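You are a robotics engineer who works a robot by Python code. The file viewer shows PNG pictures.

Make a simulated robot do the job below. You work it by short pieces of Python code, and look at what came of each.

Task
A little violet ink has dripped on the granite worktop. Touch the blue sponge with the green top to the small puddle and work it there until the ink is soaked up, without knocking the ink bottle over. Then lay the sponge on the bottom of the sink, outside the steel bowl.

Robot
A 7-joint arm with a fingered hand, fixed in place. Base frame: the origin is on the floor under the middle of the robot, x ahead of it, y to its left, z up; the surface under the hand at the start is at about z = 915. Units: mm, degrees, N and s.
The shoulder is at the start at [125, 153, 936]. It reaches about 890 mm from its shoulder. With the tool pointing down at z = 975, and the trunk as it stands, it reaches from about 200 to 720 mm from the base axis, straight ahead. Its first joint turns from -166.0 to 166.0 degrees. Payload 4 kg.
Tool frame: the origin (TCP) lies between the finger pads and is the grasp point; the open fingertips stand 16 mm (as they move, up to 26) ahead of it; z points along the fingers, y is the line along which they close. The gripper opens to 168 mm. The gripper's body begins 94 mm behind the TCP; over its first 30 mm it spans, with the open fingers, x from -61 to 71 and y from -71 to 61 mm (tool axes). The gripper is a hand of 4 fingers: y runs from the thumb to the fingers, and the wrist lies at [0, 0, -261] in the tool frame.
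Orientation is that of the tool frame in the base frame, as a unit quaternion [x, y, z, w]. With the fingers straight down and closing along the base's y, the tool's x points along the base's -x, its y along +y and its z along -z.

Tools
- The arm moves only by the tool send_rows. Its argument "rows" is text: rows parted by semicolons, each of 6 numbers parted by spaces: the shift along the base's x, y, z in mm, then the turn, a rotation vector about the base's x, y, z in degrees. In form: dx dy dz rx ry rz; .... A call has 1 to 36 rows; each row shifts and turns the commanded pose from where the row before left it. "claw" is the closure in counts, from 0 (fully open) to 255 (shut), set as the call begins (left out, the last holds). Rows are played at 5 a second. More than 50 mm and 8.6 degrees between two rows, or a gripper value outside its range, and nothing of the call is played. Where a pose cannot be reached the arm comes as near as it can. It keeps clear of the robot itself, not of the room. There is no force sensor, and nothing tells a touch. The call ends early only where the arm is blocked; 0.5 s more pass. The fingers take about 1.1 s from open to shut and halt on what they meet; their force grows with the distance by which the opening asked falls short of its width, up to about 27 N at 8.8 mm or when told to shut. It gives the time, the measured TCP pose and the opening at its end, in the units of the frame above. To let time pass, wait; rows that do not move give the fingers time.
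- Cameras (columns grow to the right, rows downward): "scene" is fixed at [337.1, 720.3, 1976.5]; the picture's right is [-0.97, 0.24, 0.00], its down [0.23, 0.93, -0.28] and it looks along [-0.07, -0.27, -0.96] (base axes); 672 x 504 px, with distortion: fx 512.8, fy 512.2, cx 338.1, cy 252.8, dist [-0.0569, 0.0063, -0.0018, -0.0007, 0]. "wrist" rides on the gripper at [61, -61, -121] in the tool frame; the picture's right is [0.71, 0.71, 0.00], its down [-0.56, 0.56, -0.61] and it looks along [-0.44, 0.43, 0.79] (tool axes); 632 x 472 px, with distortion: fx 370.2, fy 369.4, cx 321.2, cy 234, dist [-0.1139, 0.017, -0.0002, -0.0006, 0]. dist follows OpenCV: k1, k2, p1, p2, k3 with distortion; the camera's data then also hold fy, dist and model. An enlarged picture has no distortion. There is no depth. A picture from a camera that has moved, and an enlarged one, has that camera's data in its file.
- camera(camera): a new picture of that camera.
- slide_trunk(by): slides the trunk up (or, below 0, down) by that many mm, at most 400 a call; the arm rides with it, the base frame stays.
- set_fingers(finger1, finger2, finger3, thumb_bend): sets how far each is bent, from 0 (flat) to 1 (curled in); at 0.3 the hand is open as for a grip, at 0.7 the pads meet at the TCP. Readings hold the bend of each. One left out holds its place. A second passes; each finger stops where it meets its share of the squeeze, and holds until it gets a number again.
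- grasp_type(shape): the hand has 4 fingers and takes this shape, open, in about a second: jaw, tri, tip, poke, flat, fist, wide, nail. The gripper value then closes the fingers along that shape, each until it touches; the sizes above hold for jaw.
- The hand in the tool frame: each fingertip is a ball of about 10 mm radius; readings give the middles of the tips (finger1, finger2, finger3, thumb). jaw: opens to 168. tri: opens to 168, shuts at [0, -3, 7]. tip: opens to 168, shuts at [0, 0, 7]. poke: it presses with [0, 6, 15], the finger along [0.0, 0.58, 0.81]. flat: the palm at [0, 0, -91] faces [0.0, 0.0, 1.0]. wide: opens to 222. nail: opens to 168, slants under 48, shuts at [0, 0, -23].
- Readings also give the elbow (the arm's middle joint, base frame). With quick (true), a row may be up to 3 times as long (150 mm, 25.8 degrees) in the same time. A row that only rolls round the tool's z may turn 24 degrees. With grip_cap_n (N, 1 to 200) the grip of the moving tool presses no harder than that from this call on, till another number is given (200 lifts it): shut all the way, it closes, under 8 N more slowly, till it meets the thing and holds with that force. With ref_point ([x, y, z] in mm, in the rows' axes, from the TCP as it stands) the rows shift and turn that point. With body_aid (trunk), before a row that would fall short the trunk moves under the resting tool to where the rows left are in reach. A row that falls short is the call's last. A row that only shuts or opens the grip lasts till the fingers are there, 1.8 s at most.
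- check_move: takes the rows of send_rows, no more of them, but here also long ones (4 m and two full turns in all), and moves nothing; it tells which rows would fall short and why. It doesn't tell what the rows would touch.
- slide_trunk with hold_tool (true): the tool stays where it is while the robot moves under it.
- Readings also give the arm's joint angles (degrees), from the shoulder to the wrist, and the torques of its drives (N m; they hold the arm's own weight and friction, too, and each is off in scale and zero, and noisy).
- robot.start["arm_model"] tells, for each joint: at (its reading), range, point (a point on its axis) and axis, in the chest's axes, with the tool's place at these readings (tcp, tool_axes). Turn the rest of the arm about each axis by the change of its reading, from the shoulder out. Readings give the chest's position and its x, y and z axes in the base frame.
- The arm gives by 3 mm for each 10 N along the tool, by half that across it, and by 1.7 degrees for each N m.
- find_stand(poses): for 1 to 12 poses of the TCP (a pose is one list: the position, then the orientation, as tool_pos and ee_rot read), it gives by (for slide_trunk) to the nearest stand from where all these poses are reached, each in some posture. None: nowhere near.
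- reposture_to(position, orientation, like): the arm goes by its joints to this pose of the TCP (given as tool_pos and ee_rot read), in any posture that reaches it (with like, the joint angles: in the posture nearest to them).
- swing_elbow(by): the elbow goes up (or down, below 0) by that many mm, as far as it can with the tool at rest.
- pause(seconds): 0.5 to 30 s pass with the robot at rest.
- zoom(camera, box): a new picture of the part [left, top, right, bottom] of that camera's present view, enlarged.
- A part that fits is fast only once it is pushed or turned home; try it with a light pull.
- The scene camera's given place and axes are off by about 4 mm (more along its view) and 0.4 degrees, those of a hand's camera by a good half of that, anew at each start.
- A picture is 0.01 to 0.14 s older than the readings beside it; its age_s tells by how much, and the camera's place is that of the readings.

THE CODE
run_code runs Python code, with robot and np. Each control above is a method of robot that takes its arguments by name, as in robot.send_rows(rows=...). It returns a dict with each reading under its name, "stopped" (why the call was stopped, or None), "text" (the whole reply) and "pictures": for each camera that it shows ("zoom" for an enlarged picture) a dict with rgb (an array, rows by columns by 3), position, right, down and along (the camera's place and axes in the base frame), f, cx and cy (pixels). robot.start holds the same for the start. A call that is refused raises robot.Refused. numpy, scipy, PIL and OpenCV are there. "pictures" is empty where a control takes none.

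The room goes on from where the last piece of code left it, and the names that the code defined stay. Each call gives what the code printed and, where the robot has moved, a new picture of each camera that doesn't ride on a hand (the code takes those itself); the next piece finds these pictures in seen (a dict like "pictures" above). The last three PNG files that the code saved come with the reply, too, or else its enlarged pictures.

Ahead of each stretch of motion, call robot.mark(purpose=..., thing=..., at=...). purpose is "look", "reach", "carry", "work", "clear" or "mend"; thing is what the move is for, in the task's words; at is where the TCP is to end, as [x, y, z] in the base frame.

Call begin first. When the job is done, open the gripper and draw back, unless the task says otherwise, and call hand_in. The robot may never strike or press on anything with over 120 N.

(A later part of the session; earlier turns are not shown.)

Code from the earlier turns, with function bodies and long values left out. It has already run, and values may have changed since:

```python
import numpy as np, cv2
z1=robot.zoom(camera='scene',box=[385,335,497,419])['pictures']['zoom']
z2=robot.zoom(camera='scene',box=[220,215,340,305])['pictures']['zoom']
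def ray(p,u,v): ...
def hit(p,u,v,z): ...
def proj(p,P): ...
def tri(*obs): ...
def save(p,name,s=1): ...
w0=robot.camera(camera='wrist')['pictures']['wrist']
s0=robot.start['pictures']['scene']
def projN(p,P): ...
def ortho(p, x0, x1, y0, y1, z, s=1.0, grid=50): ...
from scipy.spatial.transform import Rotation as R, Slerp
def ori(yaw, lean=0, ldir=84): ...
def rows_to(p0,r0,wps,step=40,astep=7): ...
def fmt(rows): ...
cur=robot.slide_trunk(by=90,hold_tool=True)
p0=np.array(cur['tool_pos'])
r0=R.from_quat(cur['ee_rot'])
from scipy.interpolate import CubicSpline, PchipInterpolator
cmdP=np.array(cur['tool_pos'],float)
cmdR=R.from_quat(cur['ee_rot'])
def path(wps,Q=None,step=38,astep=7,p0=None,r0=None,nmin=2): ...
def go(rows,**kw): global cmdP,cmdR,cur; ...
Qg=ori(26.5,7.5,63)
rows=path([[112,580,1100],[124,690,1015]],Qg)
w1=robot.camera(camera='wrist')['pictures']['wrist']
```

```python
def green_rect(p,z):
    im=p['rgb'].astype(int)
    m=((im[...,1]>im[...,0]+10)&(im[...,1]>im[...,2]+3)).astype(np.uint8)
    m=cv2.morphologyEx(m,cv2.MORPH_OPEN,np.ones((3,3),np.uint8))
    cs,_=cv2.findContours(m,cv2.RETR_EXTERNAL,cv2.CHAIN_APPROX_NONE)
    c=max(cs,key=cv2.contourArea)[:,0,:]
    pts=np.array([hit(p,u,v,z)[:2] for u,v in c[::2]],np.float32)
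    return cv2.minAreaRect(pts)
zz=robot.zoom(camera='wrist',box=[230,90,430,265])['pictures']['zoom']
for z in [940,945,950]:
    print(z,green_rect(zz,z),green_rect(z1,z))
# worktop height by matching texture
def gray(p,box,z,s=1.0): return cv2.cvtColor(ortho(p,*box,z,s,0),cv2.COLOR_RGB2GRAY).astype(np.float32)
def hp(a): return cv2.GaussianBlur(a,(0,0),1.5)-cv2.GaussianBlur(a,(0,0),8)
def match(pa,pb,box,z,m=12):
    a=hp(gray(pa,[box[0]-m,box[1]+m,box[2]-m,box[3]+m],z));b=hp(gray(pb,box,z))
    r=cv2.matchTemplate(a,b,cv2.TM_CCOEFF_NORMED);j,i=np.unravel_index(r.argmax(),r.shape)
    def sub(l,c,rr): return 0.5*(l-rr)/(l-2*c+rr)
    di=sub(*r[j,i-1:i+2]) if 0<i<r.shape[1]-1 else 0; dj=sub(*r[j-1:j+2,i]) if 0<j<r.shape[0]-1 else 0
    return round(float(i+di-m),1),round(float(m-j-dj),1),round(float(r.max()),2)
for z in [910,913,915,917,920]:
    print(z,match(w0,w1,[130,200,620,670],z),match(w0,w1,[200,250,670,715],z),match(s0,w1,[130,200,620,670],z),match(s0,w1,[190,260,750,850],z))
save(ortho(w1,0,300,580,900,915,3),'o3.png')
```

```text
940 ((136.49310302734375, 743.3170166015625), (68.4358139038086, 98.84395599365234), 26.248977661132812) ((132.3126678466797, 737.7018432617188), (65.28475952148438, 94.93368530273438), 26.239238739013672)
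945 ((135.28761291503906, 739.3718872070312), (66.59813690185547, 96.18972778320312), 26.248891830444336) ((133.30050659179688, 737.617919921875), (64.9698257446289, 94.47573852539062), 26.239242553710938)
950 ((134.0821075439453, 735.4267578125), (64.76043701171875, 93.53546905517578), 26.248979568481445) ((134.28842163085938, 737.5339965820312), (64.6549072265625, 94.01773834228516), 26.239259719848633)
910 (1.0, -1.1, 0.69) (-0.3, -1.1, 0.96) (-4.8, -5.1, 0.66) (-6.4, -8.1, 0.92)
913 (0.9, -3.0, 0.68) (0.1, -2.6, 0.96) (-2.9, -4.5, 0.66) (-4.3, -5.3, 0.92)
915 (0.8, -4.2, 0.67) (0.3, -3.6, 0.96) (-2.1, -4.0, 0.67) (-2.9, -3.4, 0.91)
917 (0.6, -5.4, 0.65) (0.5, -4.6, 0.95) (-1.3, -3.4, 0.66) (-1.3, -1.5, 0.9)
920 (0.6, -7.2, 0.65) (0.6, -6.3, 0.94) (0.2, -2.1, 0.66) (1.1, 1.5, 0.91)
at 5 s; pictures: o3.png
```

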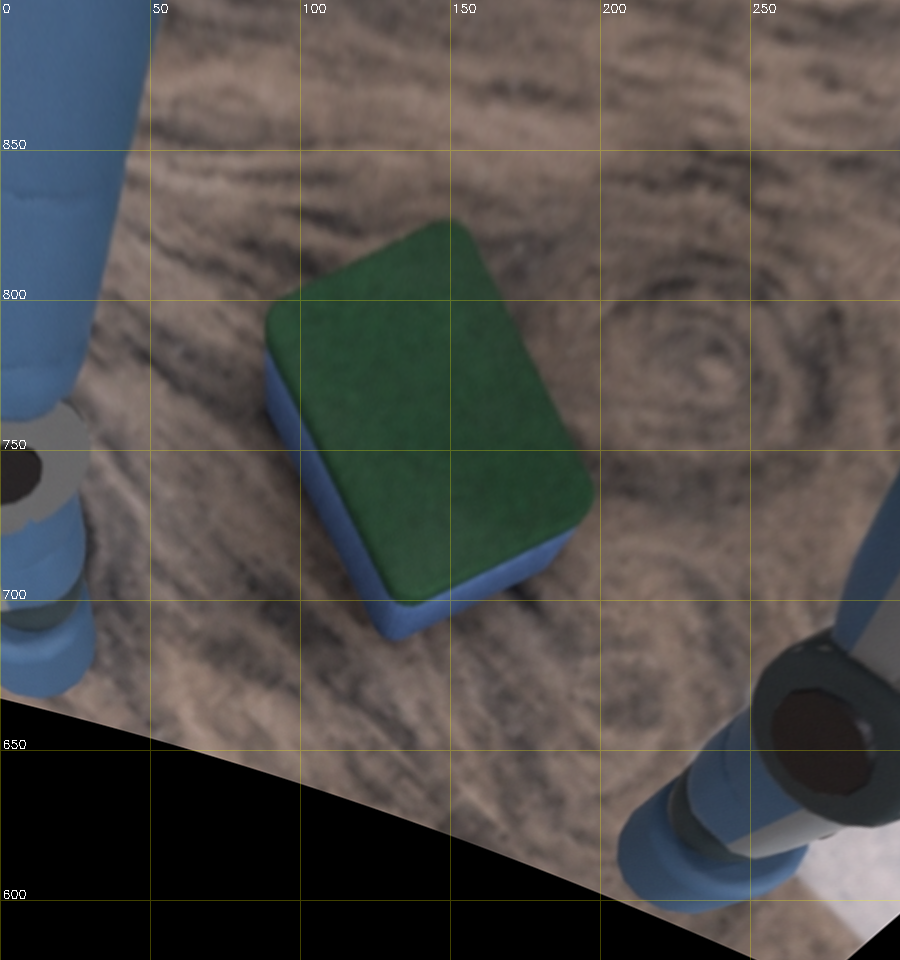

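```python
rows=path([[130,717,982],[132,728,949]],step=22)
print(np.array(rows));ck=robot.check_move(rows=fmt(rows))['text'];print(ck)
if 'every row' in ck:
    go(rows,claw=25)
    w2=robot.camera(camera='wrist')['pictures']['wrist'];save(w2,'w2.png',2)
    Rm=R.from_quat(cur['ee_rot']);print(Rm.apply(cur['fingertips'])+cur['tool_pos'])
```

```text
[[  2.1   9.   -8.3   0.    0.    0. ]
 [  2.5  11.2 -13.4   0.    0.    0. ]
 [  1.8   9.  -16.2   0.    0.    0. ]
 [  1.1   6.  -16.3   0.    0.    0. ]
 [  0.4   2.8 -11.9   0.    0.    0. ]]
every row is in reach
fingertips at the last pose, as now bent (base frame): [[49.0, 689.0, 933.0], [91.0, 813.0, 950.0], [215.0, 771.0, 953.0], [174.0, 647.0, 936.0]]
t: 6.1
tool_pos: [132.4, 727.3, 950.2]
ee_rot: [-0.228, 0.972, 0.05, 0.041]
opening: 152.1
shape: jaw
bend: [0.34, 0.34, 0.34, 0.34]
fingertips: [[83.6, 0.6, 6.4], [-0.2, 83.5, 6.9], [-83.4, 0.5, 7.7], [0.0, -85.3, 7.0]]
joint angles: [-80.9, -7.9, 62.2, 32.4, 15.5, 78.3, -43.0]
joint torques: [-0.35, 0.3, -18.29, -6.21, -0.05, -0.1, 0.03]
elbow: [92.7, 413.4, 1196.8]
joints allow a turn about the tool's z of: [230.0, -130.0]
trunk travel left (down, up): [-590.0, 0.0]
chest position: [-0.5, 0.1, 1104.9]
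chest axes: [[1.0, 0.0, 0.0001], [0.0, 1.0, -0.0003], [-0.0001, 0.0003, 1.0]]
cmd [132. 728. 949.] stopped None
[[ 57.9 691.9 935.3]
 [ 95.7 802.6 949.9]
 [207.1 765.2 951.1]
 [170.9 652.1 936.6]]
at 6 s; pictures: scene, w2.png
```

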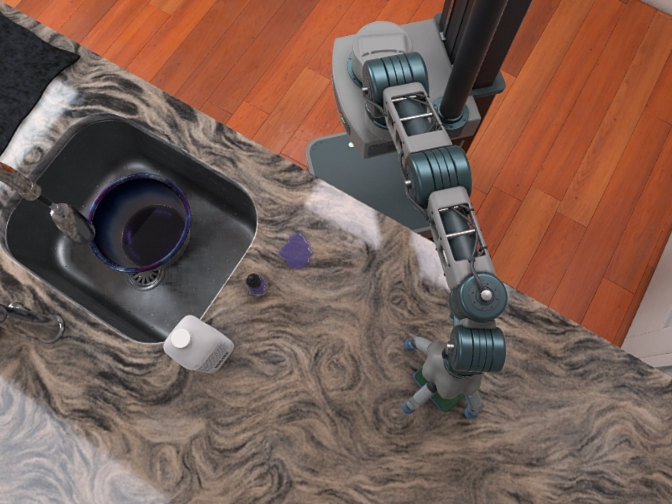

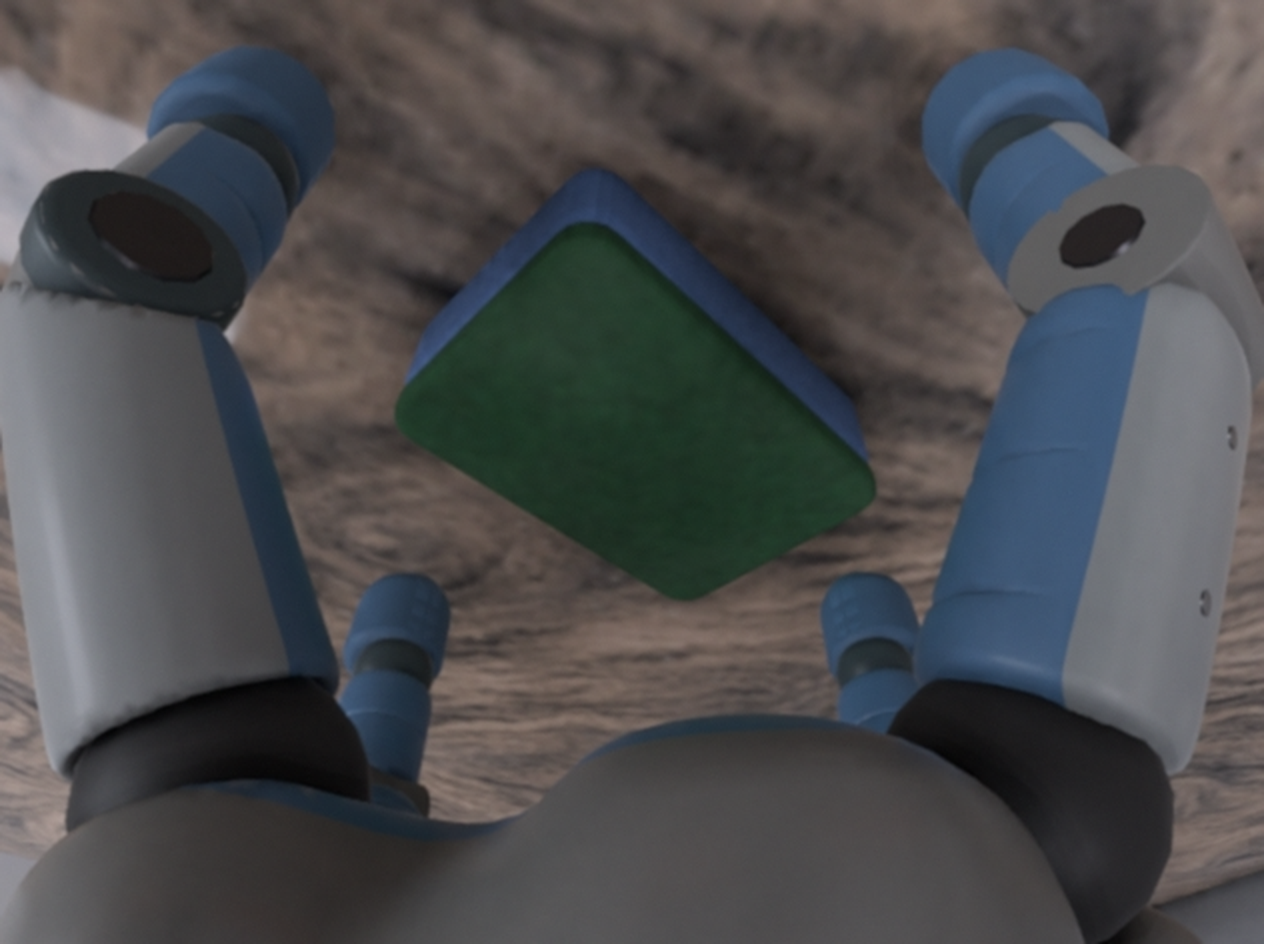

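```python
for z in [910,913,915,917,920]:
    print(z,match(w1,w2,[200,250,760,830],z),match(w1,w2,[120,220,820,880],z),match(w1,w2,[110,160,655,680],z,m=6))
for z in [940,943,945,947,950]:
    print(z,np.round(np.r_[green_rect(w1,z)[0],green_rect(w1,z)[1]],1),np.round(np.r_[green_rect(w2,z)[0],green_rect(w2,z)[1]],1))
for lean in [7.5,6.5,6]:
  for y in [728,731,734]:
    rows=path([[132.5,y,941]],ori(26.3,lean,63),step=22)
    print(lean,y,robot.check_move(rows=fmt(rows))['text'][:110])
```

```text
910 (-1.0, 0.4, 0.67) (-0.4, 0.2, 0.76) (3.5, -6.0, 0.39)
913 (-0.2, 1.2, 0.62) (-0.2, 1.2, 0.81) (3.4, -6.0, 0.39)
915 (0.4, 1.7, 0.61) (-0.3, 1.8, 0.82) (3.4, -6.0, 0.39)
917 (0.6, 2.0, 0.62) (-0.1, 2.6, 0.82) (3.4, -6.0, 0.39)
920 (1.1, 2.7, 0.6) (0.3, 3.7, 0.84) (0.0, -0.7, 0.45)
940 [136.6 743.4  67.6  98.2] [137.4 743.2  68.5  98.9]
943 [135.9 741.   66.5  96.6] [136.4 740.4  66.8  96.4]
945 [135.4 739.4  65.8  95.5] [135.8 738.6  65.6  94.7]
947 [134.9 737.8  65.   94.5] [135.1 736.7  64.5  93. ]
950 [134.2 735.5  63.9  92.9] [134.2 734.   62.7  90.6]
7.5 728 every row is in reach
fingertips at the last pose, as now bent (base frame): [[58.0, 693.0, 926.0], [95.0, 805
7.5 731 every row is in reach
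fingertips at the last pose, as now bent (base frame): [[58.0, 696.0, 926.0], [95.0, 808
7.5 734 every row is in reach
fingertips at the last pose, as now bent (base frame): [[58.0, 699.0, 926.0], [95.0, 811
6.5 728 every row is in reach
fingertips at the last pose, as now bent (base frame): [[58.0, 693.0, 927.0], [95.0, 805
6.5 731 every row is in reach
fingertips at the last pose, as now bent (base frame): [[58.0, 696.0, 927.0], [95.0, 808
6.5 734 would fall short: row 2 (row 2: the arm can't take that pose from this posture; short by 5.0 mm and 0.0 degree
6 728 every row is in reach
fingertips at the last pose, as now bent (base frame): [[58.0, 693.0, 928.0], [95.0, 805
6 731 every row is in reach
fingertips at the last pose, as now bent (base frame): [[58.0, 696.0, 928.0], [95.0, 808
6 734 would fall short: row 2 (row 2: the arm can't take that pose from this posture; short by 6.0 mm and 1.0 degree
at 6 s; pictures: scene
```

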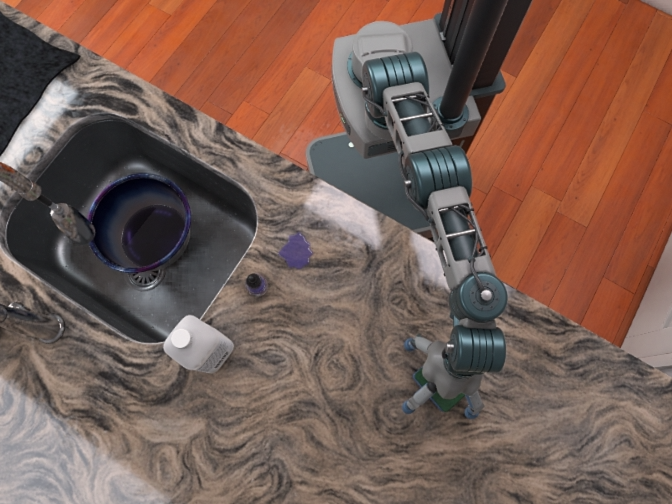

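```python
robot.mark(purpose='reach',thing='the blue sponge with the green top',at=[133,732,941])
go([np.array([0.5,2.2,-4.2,0,0,0]),np.array([0.3,1.8,-3.6,0,0,0])],claw=62)
print(R.from_quat(cur['ee_rot']).apply(cur['fingertips'])+cur['tool_pos'])
go([np.array([0,0,-1.2,0,0,0])]+[np.zeros(6)]*3,claw=255,grip_cap_n=14)
print(R.from_quat(cur['ee_rot']).apply(cur['fingertips'])+cur['tool_pos'])
w3=robot.camera(camera='wrist')['pictures']['wrist'];save(w3,'w3.png',2)
print(green_rect(w3,945))
```

```text
t: 7.0
tool_pos: [133.0, 732.6, 942.4]
ee_rot: [-0.229, 0.971, 0.05, 0.04]
opening: 122.9
shape: jaw
bend: [0.43, 0.43, 0.43, 0.4]
fingertips: [[66.9, 0.3, 8.4], [0.3, 66.8, 8.0], [-67.5, 0.1, 7.5], [0.2, -69.8, 6.4]]
joint angles: [-82.6, -5.6, 65.1, 28.6, 16.1, 79.2, -44.3]
joint torques: [-0.16, 0.25, -18.53, -5.89, 0.09, -0.14, -0.03]
elbow: [88.2, 418.1, 1183.8]
joints allow a turn about the tool's z of: [220.0, -120.0]
trunk travel left (down, up): [-590.0, 0.0]
chest position: [-0.4, 0.0, 1104.9]
chest axes: [[1.0, 0.0, 0.0], [0.0, 1.0, -0.0002], [0.0, 0.0002, 1.0]]
cmd [132.8 732.  941.2] stopped None
[[ 73.7 704.3 927.4]
 [103.2 792.8 939.7]
 [193.6 763.3 941.8]
 [164.5 671.1 930.5]]
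t: 8.4
tool_pos: [131.9, 732.9, 940.5]
ee_rot: [-0.227, 0.972, 0.05, 0.041]
opening: 92.2
shape: jaw
bend: [0.48, 0.47, 0.48, 0.48]
fingertips: [[55.2, 0.6, 6.3], [-0.2, 56.5, 7.7], [-55.8, 0.2, 7.5], [-0.2, -54.7, 7.0]]
joint angles: [-83.2, -5.0, 65.7, 27.8, 16.6, 79.4, -44.8]
joint torques: [-0.1, -0.04, -18.61, -5.91, 0.03, -0.17, 0.01]
elbow: [87.3, 417.1, 1179.8]
joints allow a turn about the tool's z of: [220.0, -120.0]
trunk travel left (down, up): [-590.0, 0.0]
chest position: [-0.4, 0.1, 1104.9]
chest axes: [[1.0, 0.0, 0.0], [0.0, 1.0, -0.0003], [0.0, 0.0003, 1.0]]
cmd [132.8 732.  940. ] stopped None
[[ 82.7 710.  928.6]
 [107.4 784.3 937.3]
 [182.1 758.3 938.8]
 [156.8 685.  929.3]]
((136.42352294921875, 736.9237670898438), (66.52100372314453, 94.99539947509766), 26.26809310913086)
at 8 s; pictures: scene, w3.png
```

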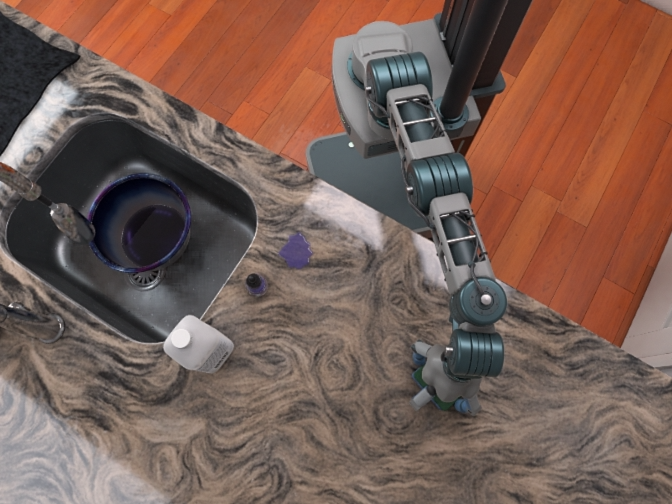

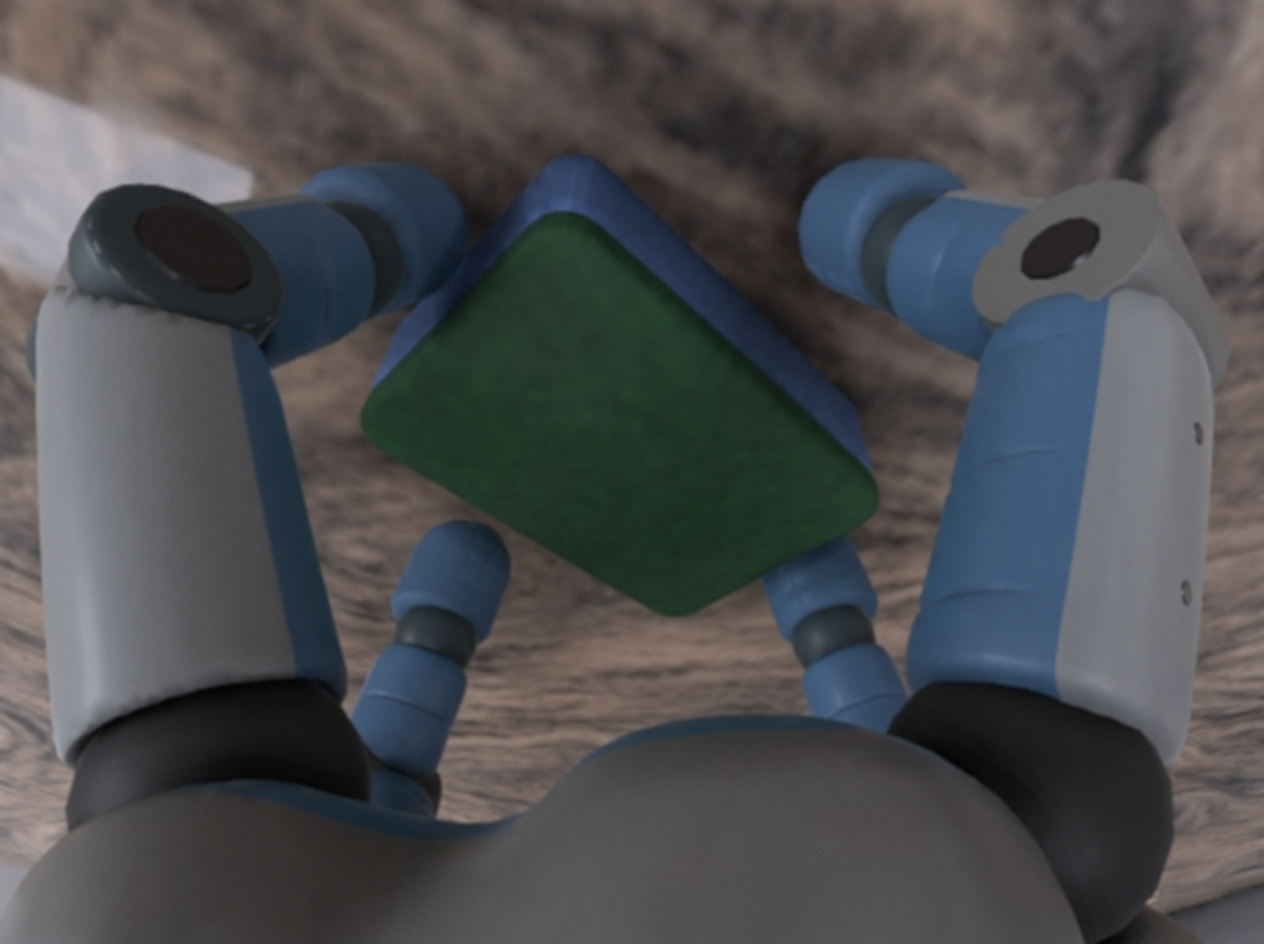

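```python
cur=robot.set_fingers(finger1=0.64,finger3=0.62)
print(cur['text'])
print(R.from_quat(cur['ee_rot']).apply(cur['fingertips'])+cur['tool_pos'])
w4=robot.camera(camera='wrist')['pictures']['wrist'];save(w4,'w4.png',2)
print(green_rect(w4,945))
```

```text
t: 9.7
tool_pos: [132.0, 732.9, 940.7]
ee_rot: [-0.227, 0.972, 0.05, 0.041]
opening: 49.6
shape: fingers
bend: [0.56, 0.48, 0.56, 0.5]
fingertips: [[38.5, 0.7, 9.6], [0.5, 55.3, 6.6], [-37.6, 0.3, 8.9], [-0.1, -51.2, 7.0]]
joint angles: [-83.2, -5.0, 65.6, 27.8, 16.6, 79.4, -44.8]
joint torques: [-0.29, -0.07, -18.66, -5.74, 0.09, -0.19, -0.04]
elbow: [87.3, 417.1, 1179.8]
trunk travel left (down, up): [-590.0, 0.0]
chest position: [-0.4, 0.1, 1104.9]
chest axes: [[1.0, 0.0, 0.0], [0.0, 1.0, -0.0003], [0.0, 0.0003, 1.0]]
[[ 97.8 717.8 927.3]
 [107.3 782.8 938.4]
 [166.  750.6 935.7]
 [155.3 688.1 929.7]]
((135.58743286132812, 737.80908203125), (66.4079818725586, 94.05860137939453), 26.42303466796875)
at 10 s; pictures: scene, w4.png
```

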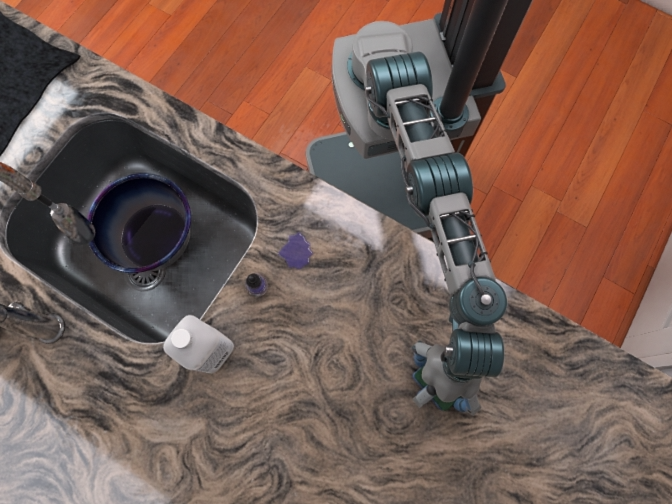

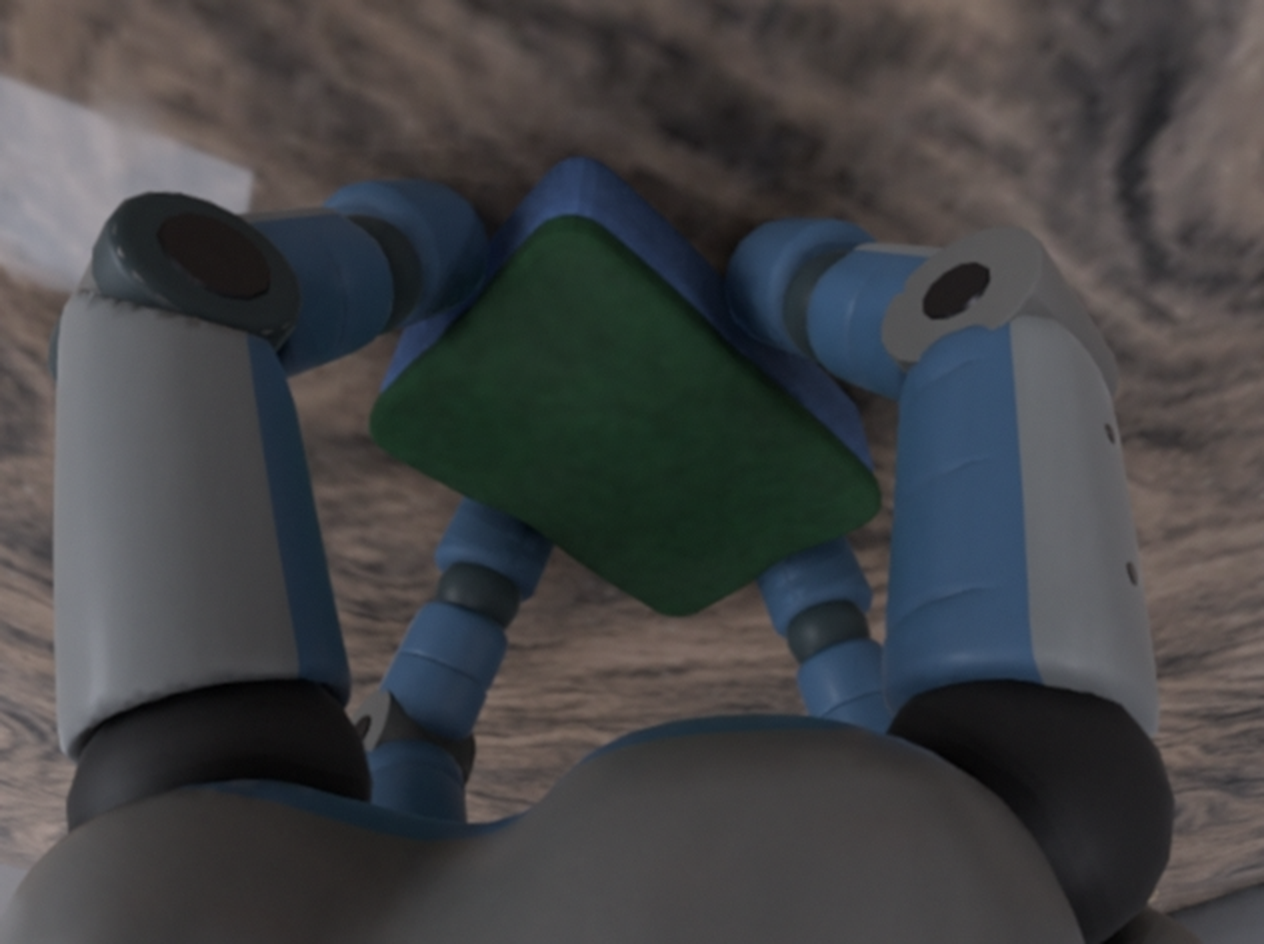

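```python
tq_grasp=cur['joint torques']
im=z2['rgb'].astype(int)
m=((im[...,2]>im[...,1]+20)&(im[...,2]>im[...,0]+5)).astype(np.uint8)
m=cv2.morphologyEx(m,cv2.MORPH_CLOSE,np.ones((7,7),np.uint8))
cs,_=cv2.findContours(m,cv2.RETR_EXTERNAL,cv2.CHAIN_APPROX_NONE)
c=max(cs,key=cv2.contourArea)[:,0,:]
pud=np.array([hit(z2,u,v,915)[:2] for u,v in c[::3]],np.float32)
print('puddle',pud.min(0),pud.max(0),cv2.minEnclosingCircle(pud))
for z in [970,985,1000]: print('bottle top if',z,hit(z2,183,357,z))
print('bottle base',hit(z2,212,402,915))
print('offset wrist->scene',match(s0,w0,[230,300,350,430],915),match(s0,w0,[330,420,550,620],915))
Qp=R.from_euler('z',-34,degrees=True)*Qg
rows=path([[134,715,962],[165,640,990],[270,470,995],[350,393,972]],Qp,step=42)
print(np.array(rows));ck=robot.check_move(rows=fmt(rows))['text'];print(ck)
```

```text
puddle [318.3 355.2] [390.8 436.6] ((349.2069396972656, 395.1490173339844), 41.65074920654297)
bottle top if 970 [449.1 449.3 970. ]
bottle top if 985 [447.4 453.3 985. ]
bottle top if 1000 [ 445.8  457.4 1000. ]
bottle base [447.9 454.3 915. ]
offset wrist->scene (-3.5, -0.4, 0.65) (-2.9, 0.0, 0.97)
[[  0.7 -11.8  17.2   0.    0.   -1.6]
 [  3.7 -19.5  13.7   0.    0.   -2.1]
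 [ 11.7 -28.3  12.3   0.    0.   -2.5]
 [ 16.1 -32.6   6.8   0.    0.   -2.8]
 [ 17.1 -33.8   1.8   0.    0.   -3.1]
 [ 19.7 -35.8   1.4   0.    0.   -3.2]
 [ 21.8 -35.8   1.    0.    0.   -3.3]
 [ 22.9 -33.9   0.6   0.    0.   -3.2]
 [ 23.1 -30.3   0.2   0.    0.   -3.1]
 [ 23.1 -25.9  -3.1   0.    0.   -2.8]
 [ 22.3 -21.7  -6.8   0.    0.   -2.5]
 [ 19.6 -17.2  -7.3   0.    0.   -2.1]
 [ 15.3 -12.6  -5.8   0.    0.   -1.6]]
every row is in reach
fingertips at the last pose, as now bent (base frame): [[313.0, 400.0, 959.0], [358.0, 449.0, 970.0], [388.0, 389.0, 968.0], [344.0, 344.0, 962.0]]
at 10 s; pictures: scene
```

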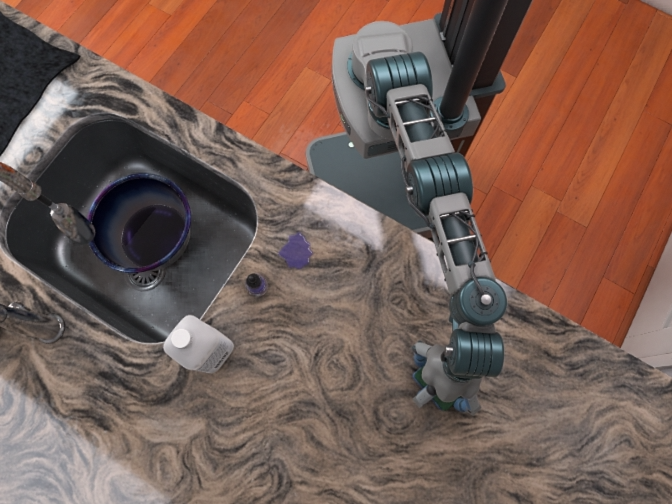

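```python
robot.mark(purpose='carry',thing='the blue sponge with the green top, to the small puddle',at=[350,393,940])
go(rows)
w5=robot.camera(camera='wrist')['pictures']['wrist'];save(w5,'w5.png',2)
save(ortho(w5,250,600,280,630,915,2.5),'o5.png')
print(green_rect(w5,945+cur['tool_pos'][2]-940.7))
tq_hover=np.array(cur['joint torques'])
```

```text
t: 12.8
tool_pos: [349.6, 395.3, 972.9]
ee_rot: [0.064, 0.996, 0.036, 0.052]
opening: 44.7
shape: fingers
bend: [0.6, 0.48, 0.58, 0.5]
fingertips: [[29.0, -0.5, 9.1], [0.5, 55.3, 6.6], [-33.4, -0.3, 8.8], [0.1, -51.9, 7.2]]
joint angles: [-33.7, -34.8, 4.2, 120.6, 6.8, 49.1, -19.5]
joint torques: [-0.14, 0.02, -8.84, -5.24, 0.22, -0.12, -0.03]
elbow: [217.9, 143.1, 1367.8]
joints allow a turn about the tool's z of: [210.0, -150.0]
trunk travel left (down, up): [-590.0, 0.0]
chest position: [-0.3, 0.0, 1105.6]
chest axes: [[1.0, 0.0, -0.0001], [0.0, 1.0, -0.0002], [0.0001, 0.0002, 1.0]]
cmd [350. 393. 972.] stopped None
((354.4338684082031, 396.8800964355469), (92.96492767333984, 65.23257446289062), 82.50802612304688)
at 13 s; pictures: scene, w5.png, o5.png
```

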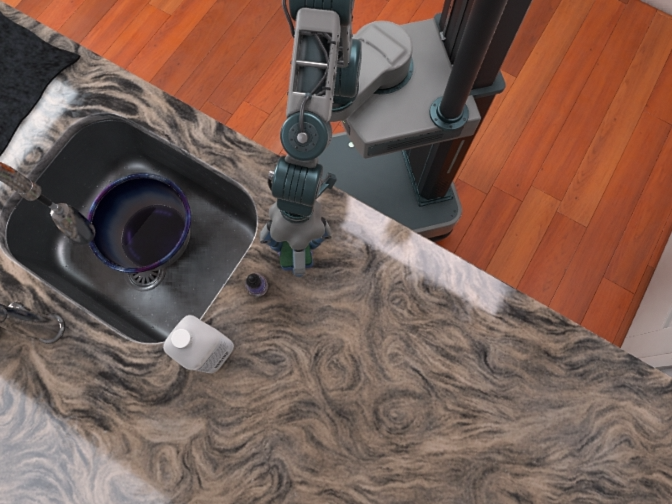

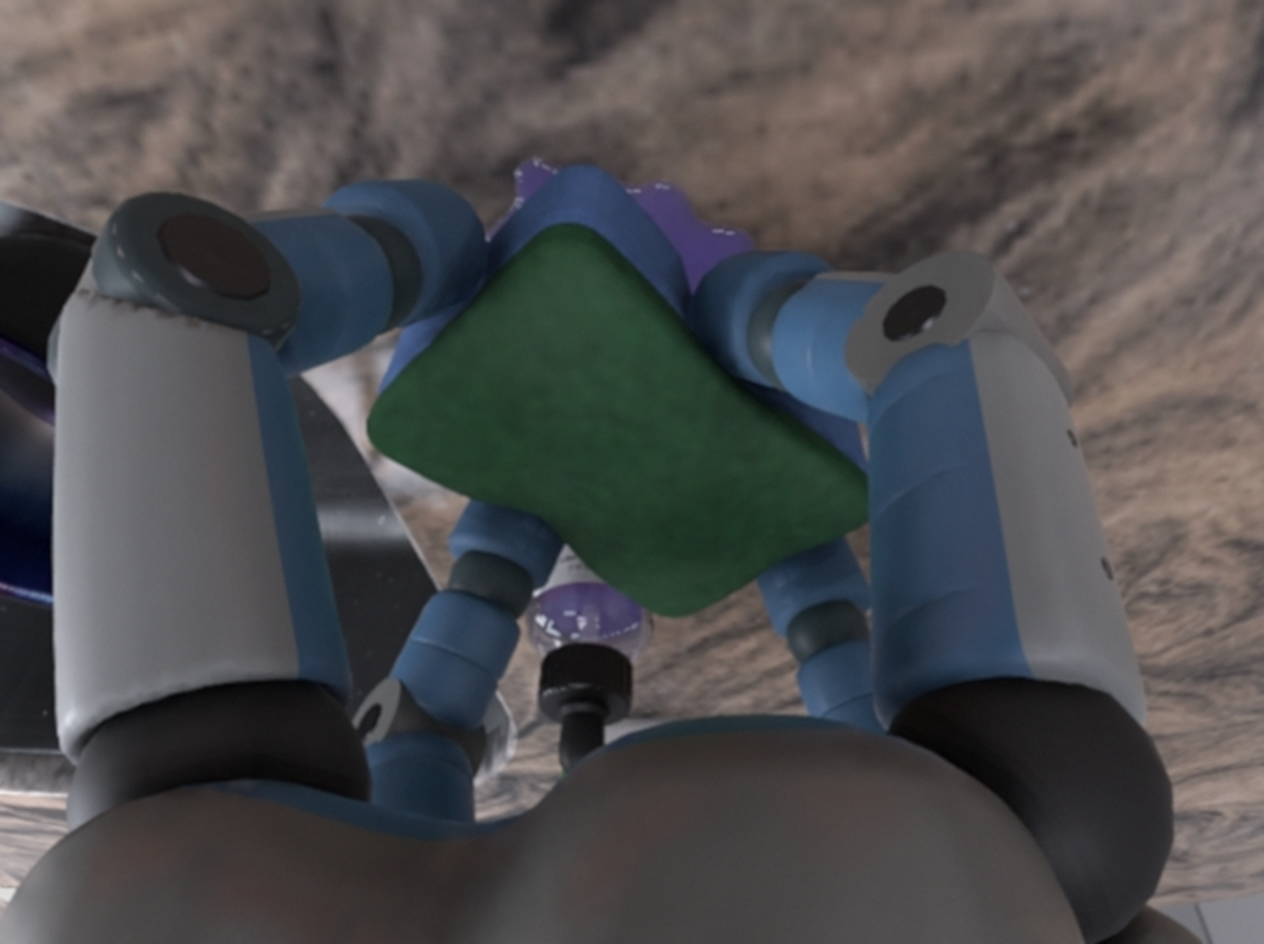

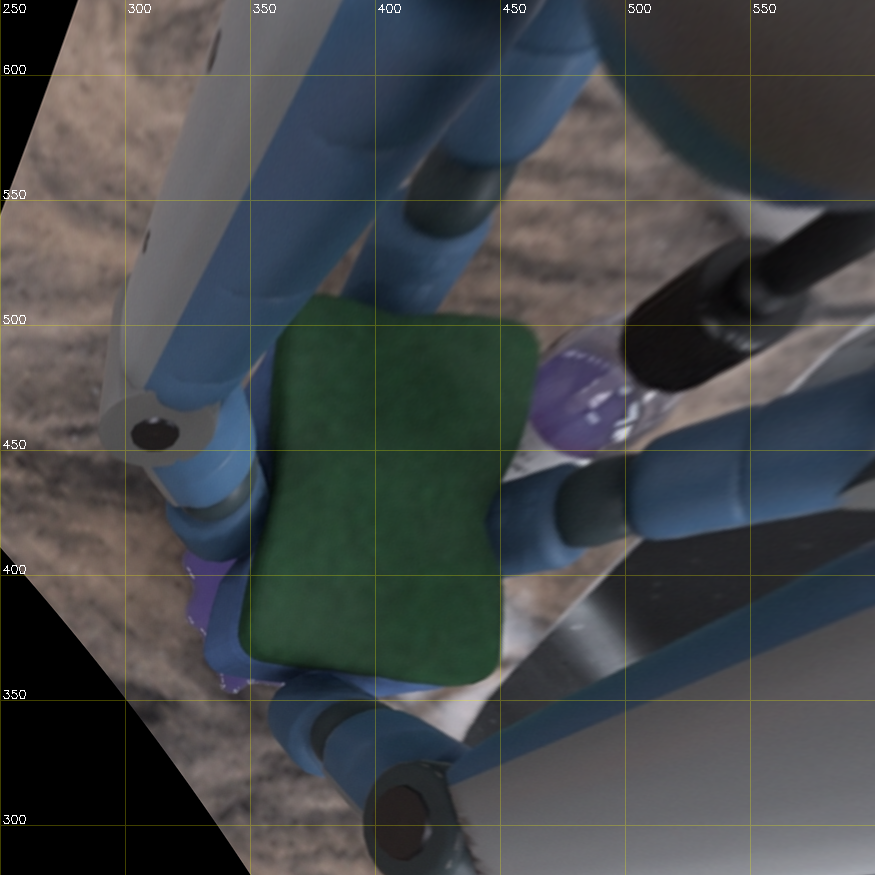

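```python
robot.mark(purpose='work',thing='the sponge on the small puddle of ink',at=[352,393,938])
go([np.array([0.7,0,-9,0,0,0]),np.array([0.8,0,-11,0,0,0]),np.array([0.5,0,-8,0,0,0]),np.array([0,0,-4.5,0,0,0]),np.array([0,0,-2,0,0,0])])
print(np.array(cur['joint torques'])-tq_hover)
print(R.from_quat(cur['ee_rot']).apply(cur['fingertips'])+cur['tool_pos'])
w6=robot.camera(camera='wrist')['pictures']['wrist'];save(w6,'w6.png',2)
z6=robot.zoom(camera='scene',box=[230,200,350,300])['pictures']['zoom'];save(z6,'z6.png',1.5)
```

```text
t: 14.1
tool_pos: [352.4, 395.2, 938.5]
ee_rot: [0.063, 0.996, 0.036, 0.053]
opening: 44.4
shape: fingers
bend: [0.6, 0.48, 0.58, 0.5]
fingertips: [[29.0, -0.5, 9.1], [0.5, 55.3, 6.6], [-33.4, -0.3, 8.8], [-0.4, -50.9, 6.4]]
joint angles: [-33.3, -34.8, 8.4, 123.2, 6.0, 42.3, -19.0]
joint torques: [0.28, 0.17, -7.89, -4.18, 0.12, -0.11, -0.01]
elbow: [224.6, 159.5, 1356.9]
joints allow a turn about the tool's z of: [210.0, -160.0]
trunk travel left (down, up): [-590.0, 0.0]
chest position: [-0.6, -0.2, 1105.7]
chest axes: [[1.0, 0.0, 0.0002], [0.0, 1.0, 0.0], [-0.0002, 0.0, 1.0]]
cmd [352.  393.  937.5] stopped None
[ 0.4  0.2  1.   1.1 -0.1  0.   0. ]
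[[324.7 399.  926.5]
 [359.4 450.4 936.2]
 [386.3 391.2 933.1]
 [347.3 345.2 928.2]]
at 14 s; pictures: scene, w6.png, z6.png
```

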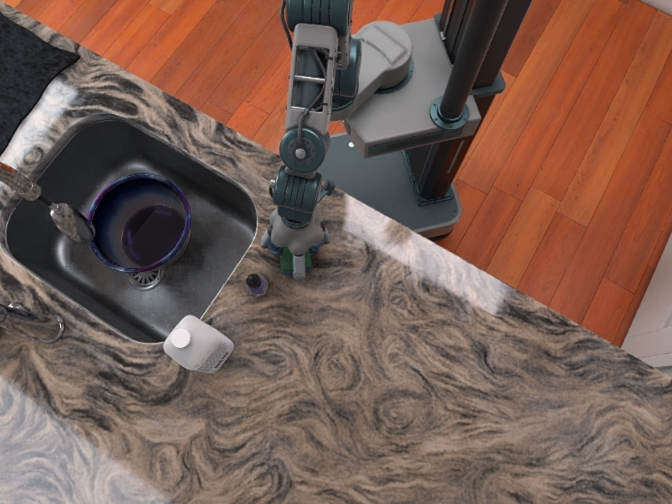

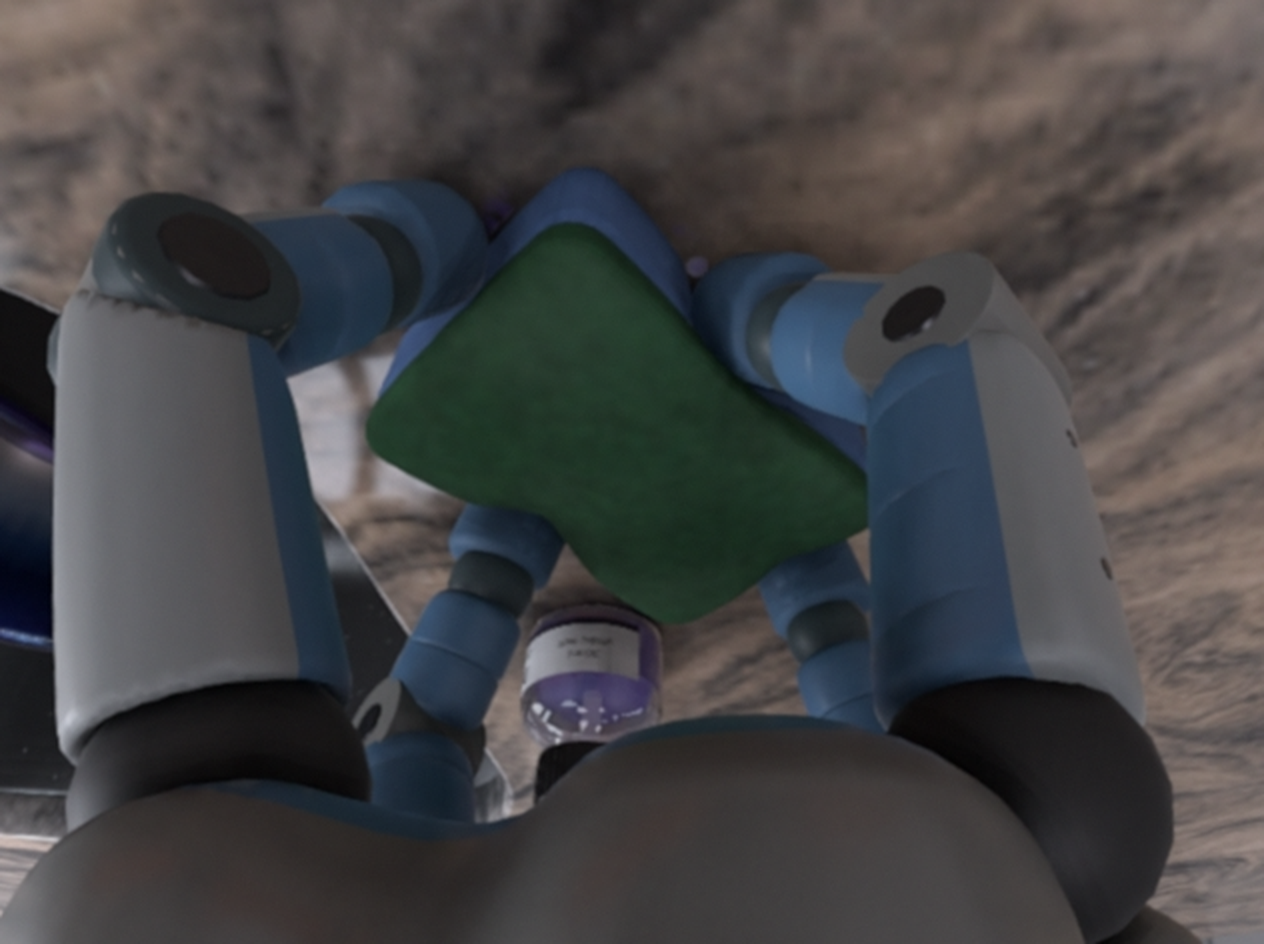

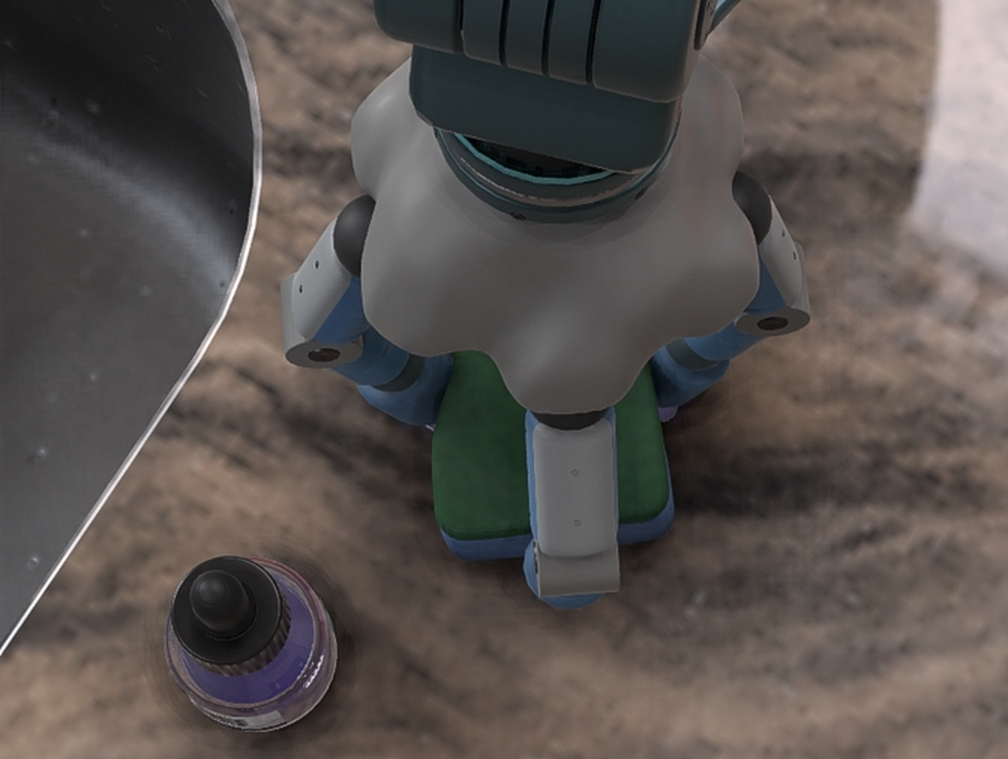

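```python
robot.mark(purpose='work',thing='the sponge in the small puddle, to soak up the ink',at=[352,393,938])
N=35;k=np.arange(N+1)
env=np.minimum(1,np.minimum(k,N-k)/3.0)
ang=np.pi+2*np.pi*k/11.0
P=np.stack([18*env*np.cos(ang),10*env*np.sin(ang),-0.3*env],1)
rows=[np.r_[P[i+1]-P[i],0,0,0] for i in range(N)]
print(robot.check_move(rows=fmt(rows))['text'][:60])
go(rows)
print(np.array(cur['joint torques'])-tq_hover)
w7=robot.camera(camera='wrist')['pictures']['wrist'];save(w7,'w7.png',2)
z7=robot.zoom(camera='scene',box=[230,200,350,300])['pictures']['zoom'];save(z7,'z7.png',1.5)
```

```text
every row is in reach
fingertips at the last pose, as now be
t: 21.5
tool_pos: [350.9, 393.6, 939.1]
ee_rot: [0.065, 0.996, 0.037, 0.054]
opening: 43.8
shape: fingers
bend: [0.61, 0.48, 0.58, 0.5]
fingertips: [[28.1, -0.2, 8.6], [0.5, 55.3, 6.6], [-33.4, -0.3, 8.8], [-0.4, -50.9, 6.4]]
joint angles: [-33.0, -35.3, 8.3, 123.4, 6.3, 42.3, -18.8]
joint torques: [0.39, 0.45, -8.38, -5.06, 0.38, -0.25, -0.02]
elbow: [225.1, 161.7, 1359.0]
joints allow a turn about the tool's z of: [210.0, -160.0]
trunk travel left (down, up): [-590.0, 0.0]
chest position: [-0.6, -0.1, 1105.6]
chest axes: [[1.0, 0.0002, 0.0001], [-0.0002, 1.0, -0.0001], [-0.0001, 0.0001, 1.0]]
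cmd [352.  393.  937.5] stopped None
[ 0.5  0.4  0.5  0.2  0.2 -0.1  0. ]
at 22 s; pictures: scene, w7.png, z7.png
```

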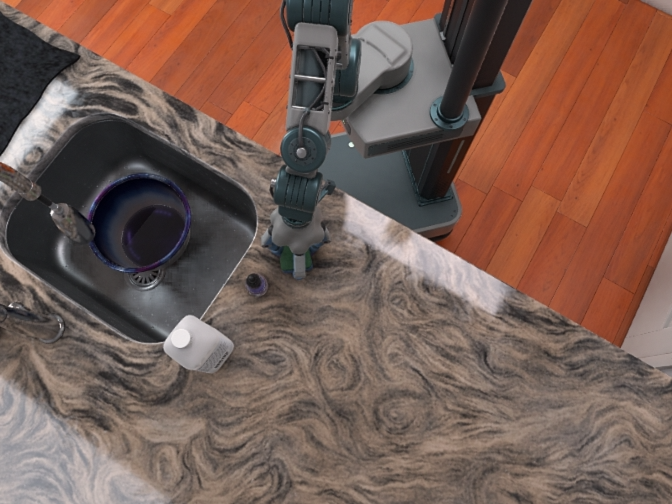

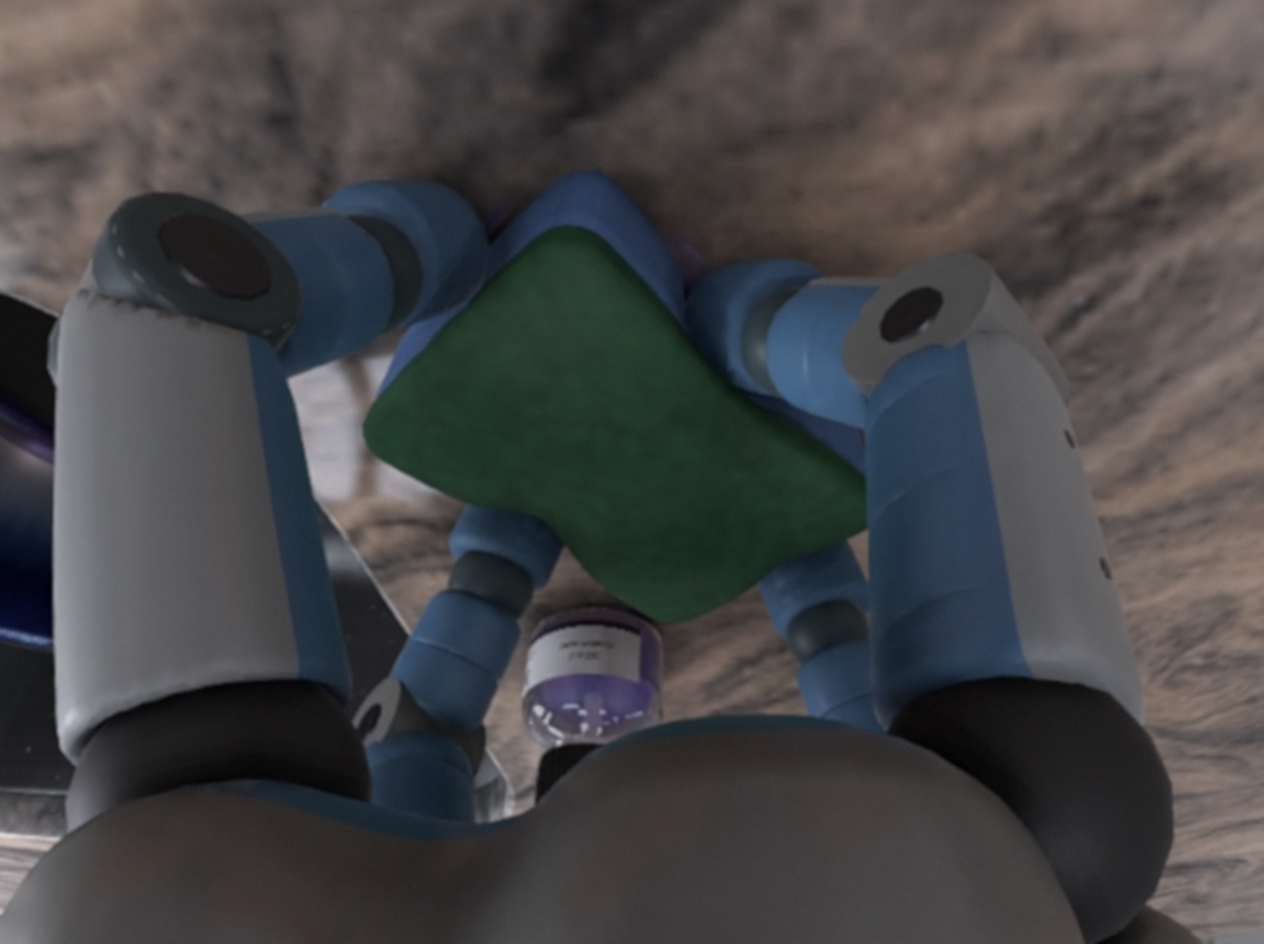

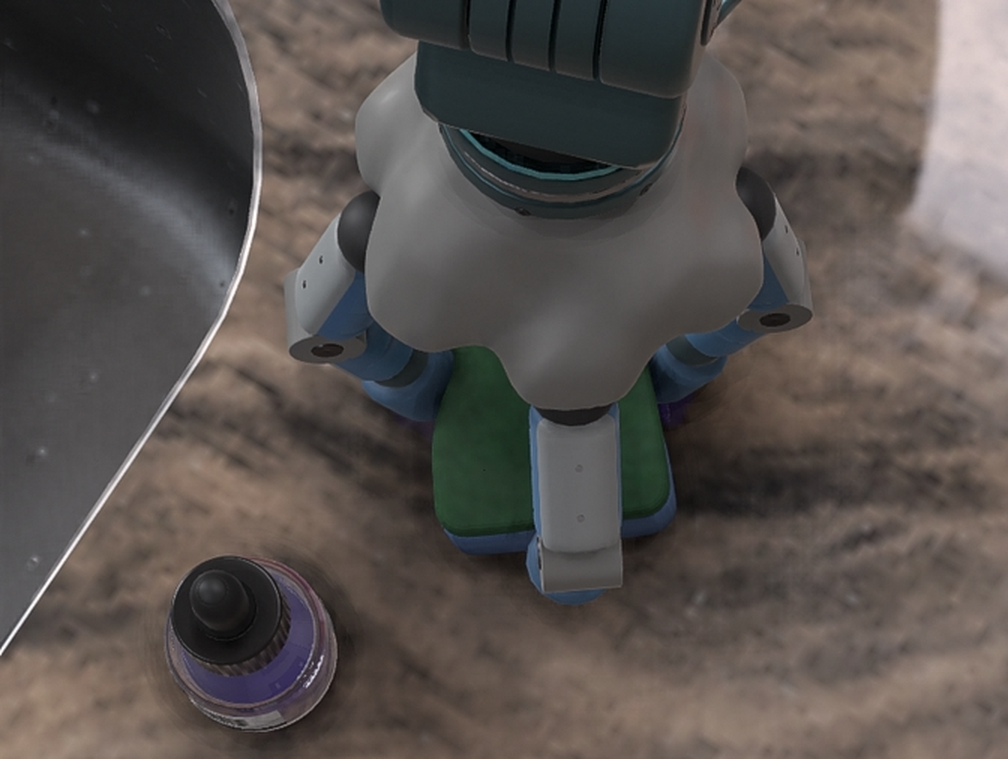

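```python
za=robot.zoom(camera='wrist',box=[220,70,400,170])['pictures']['zoom'];save(za,'za.png',2)
zb=robot.zoom(camera='scene',box=[270,235,322,275])['pictures']['zoom'];save(zb,'zb.png',1.5)
```

```text
at 22 s; pictures: za.png, zb.png
```

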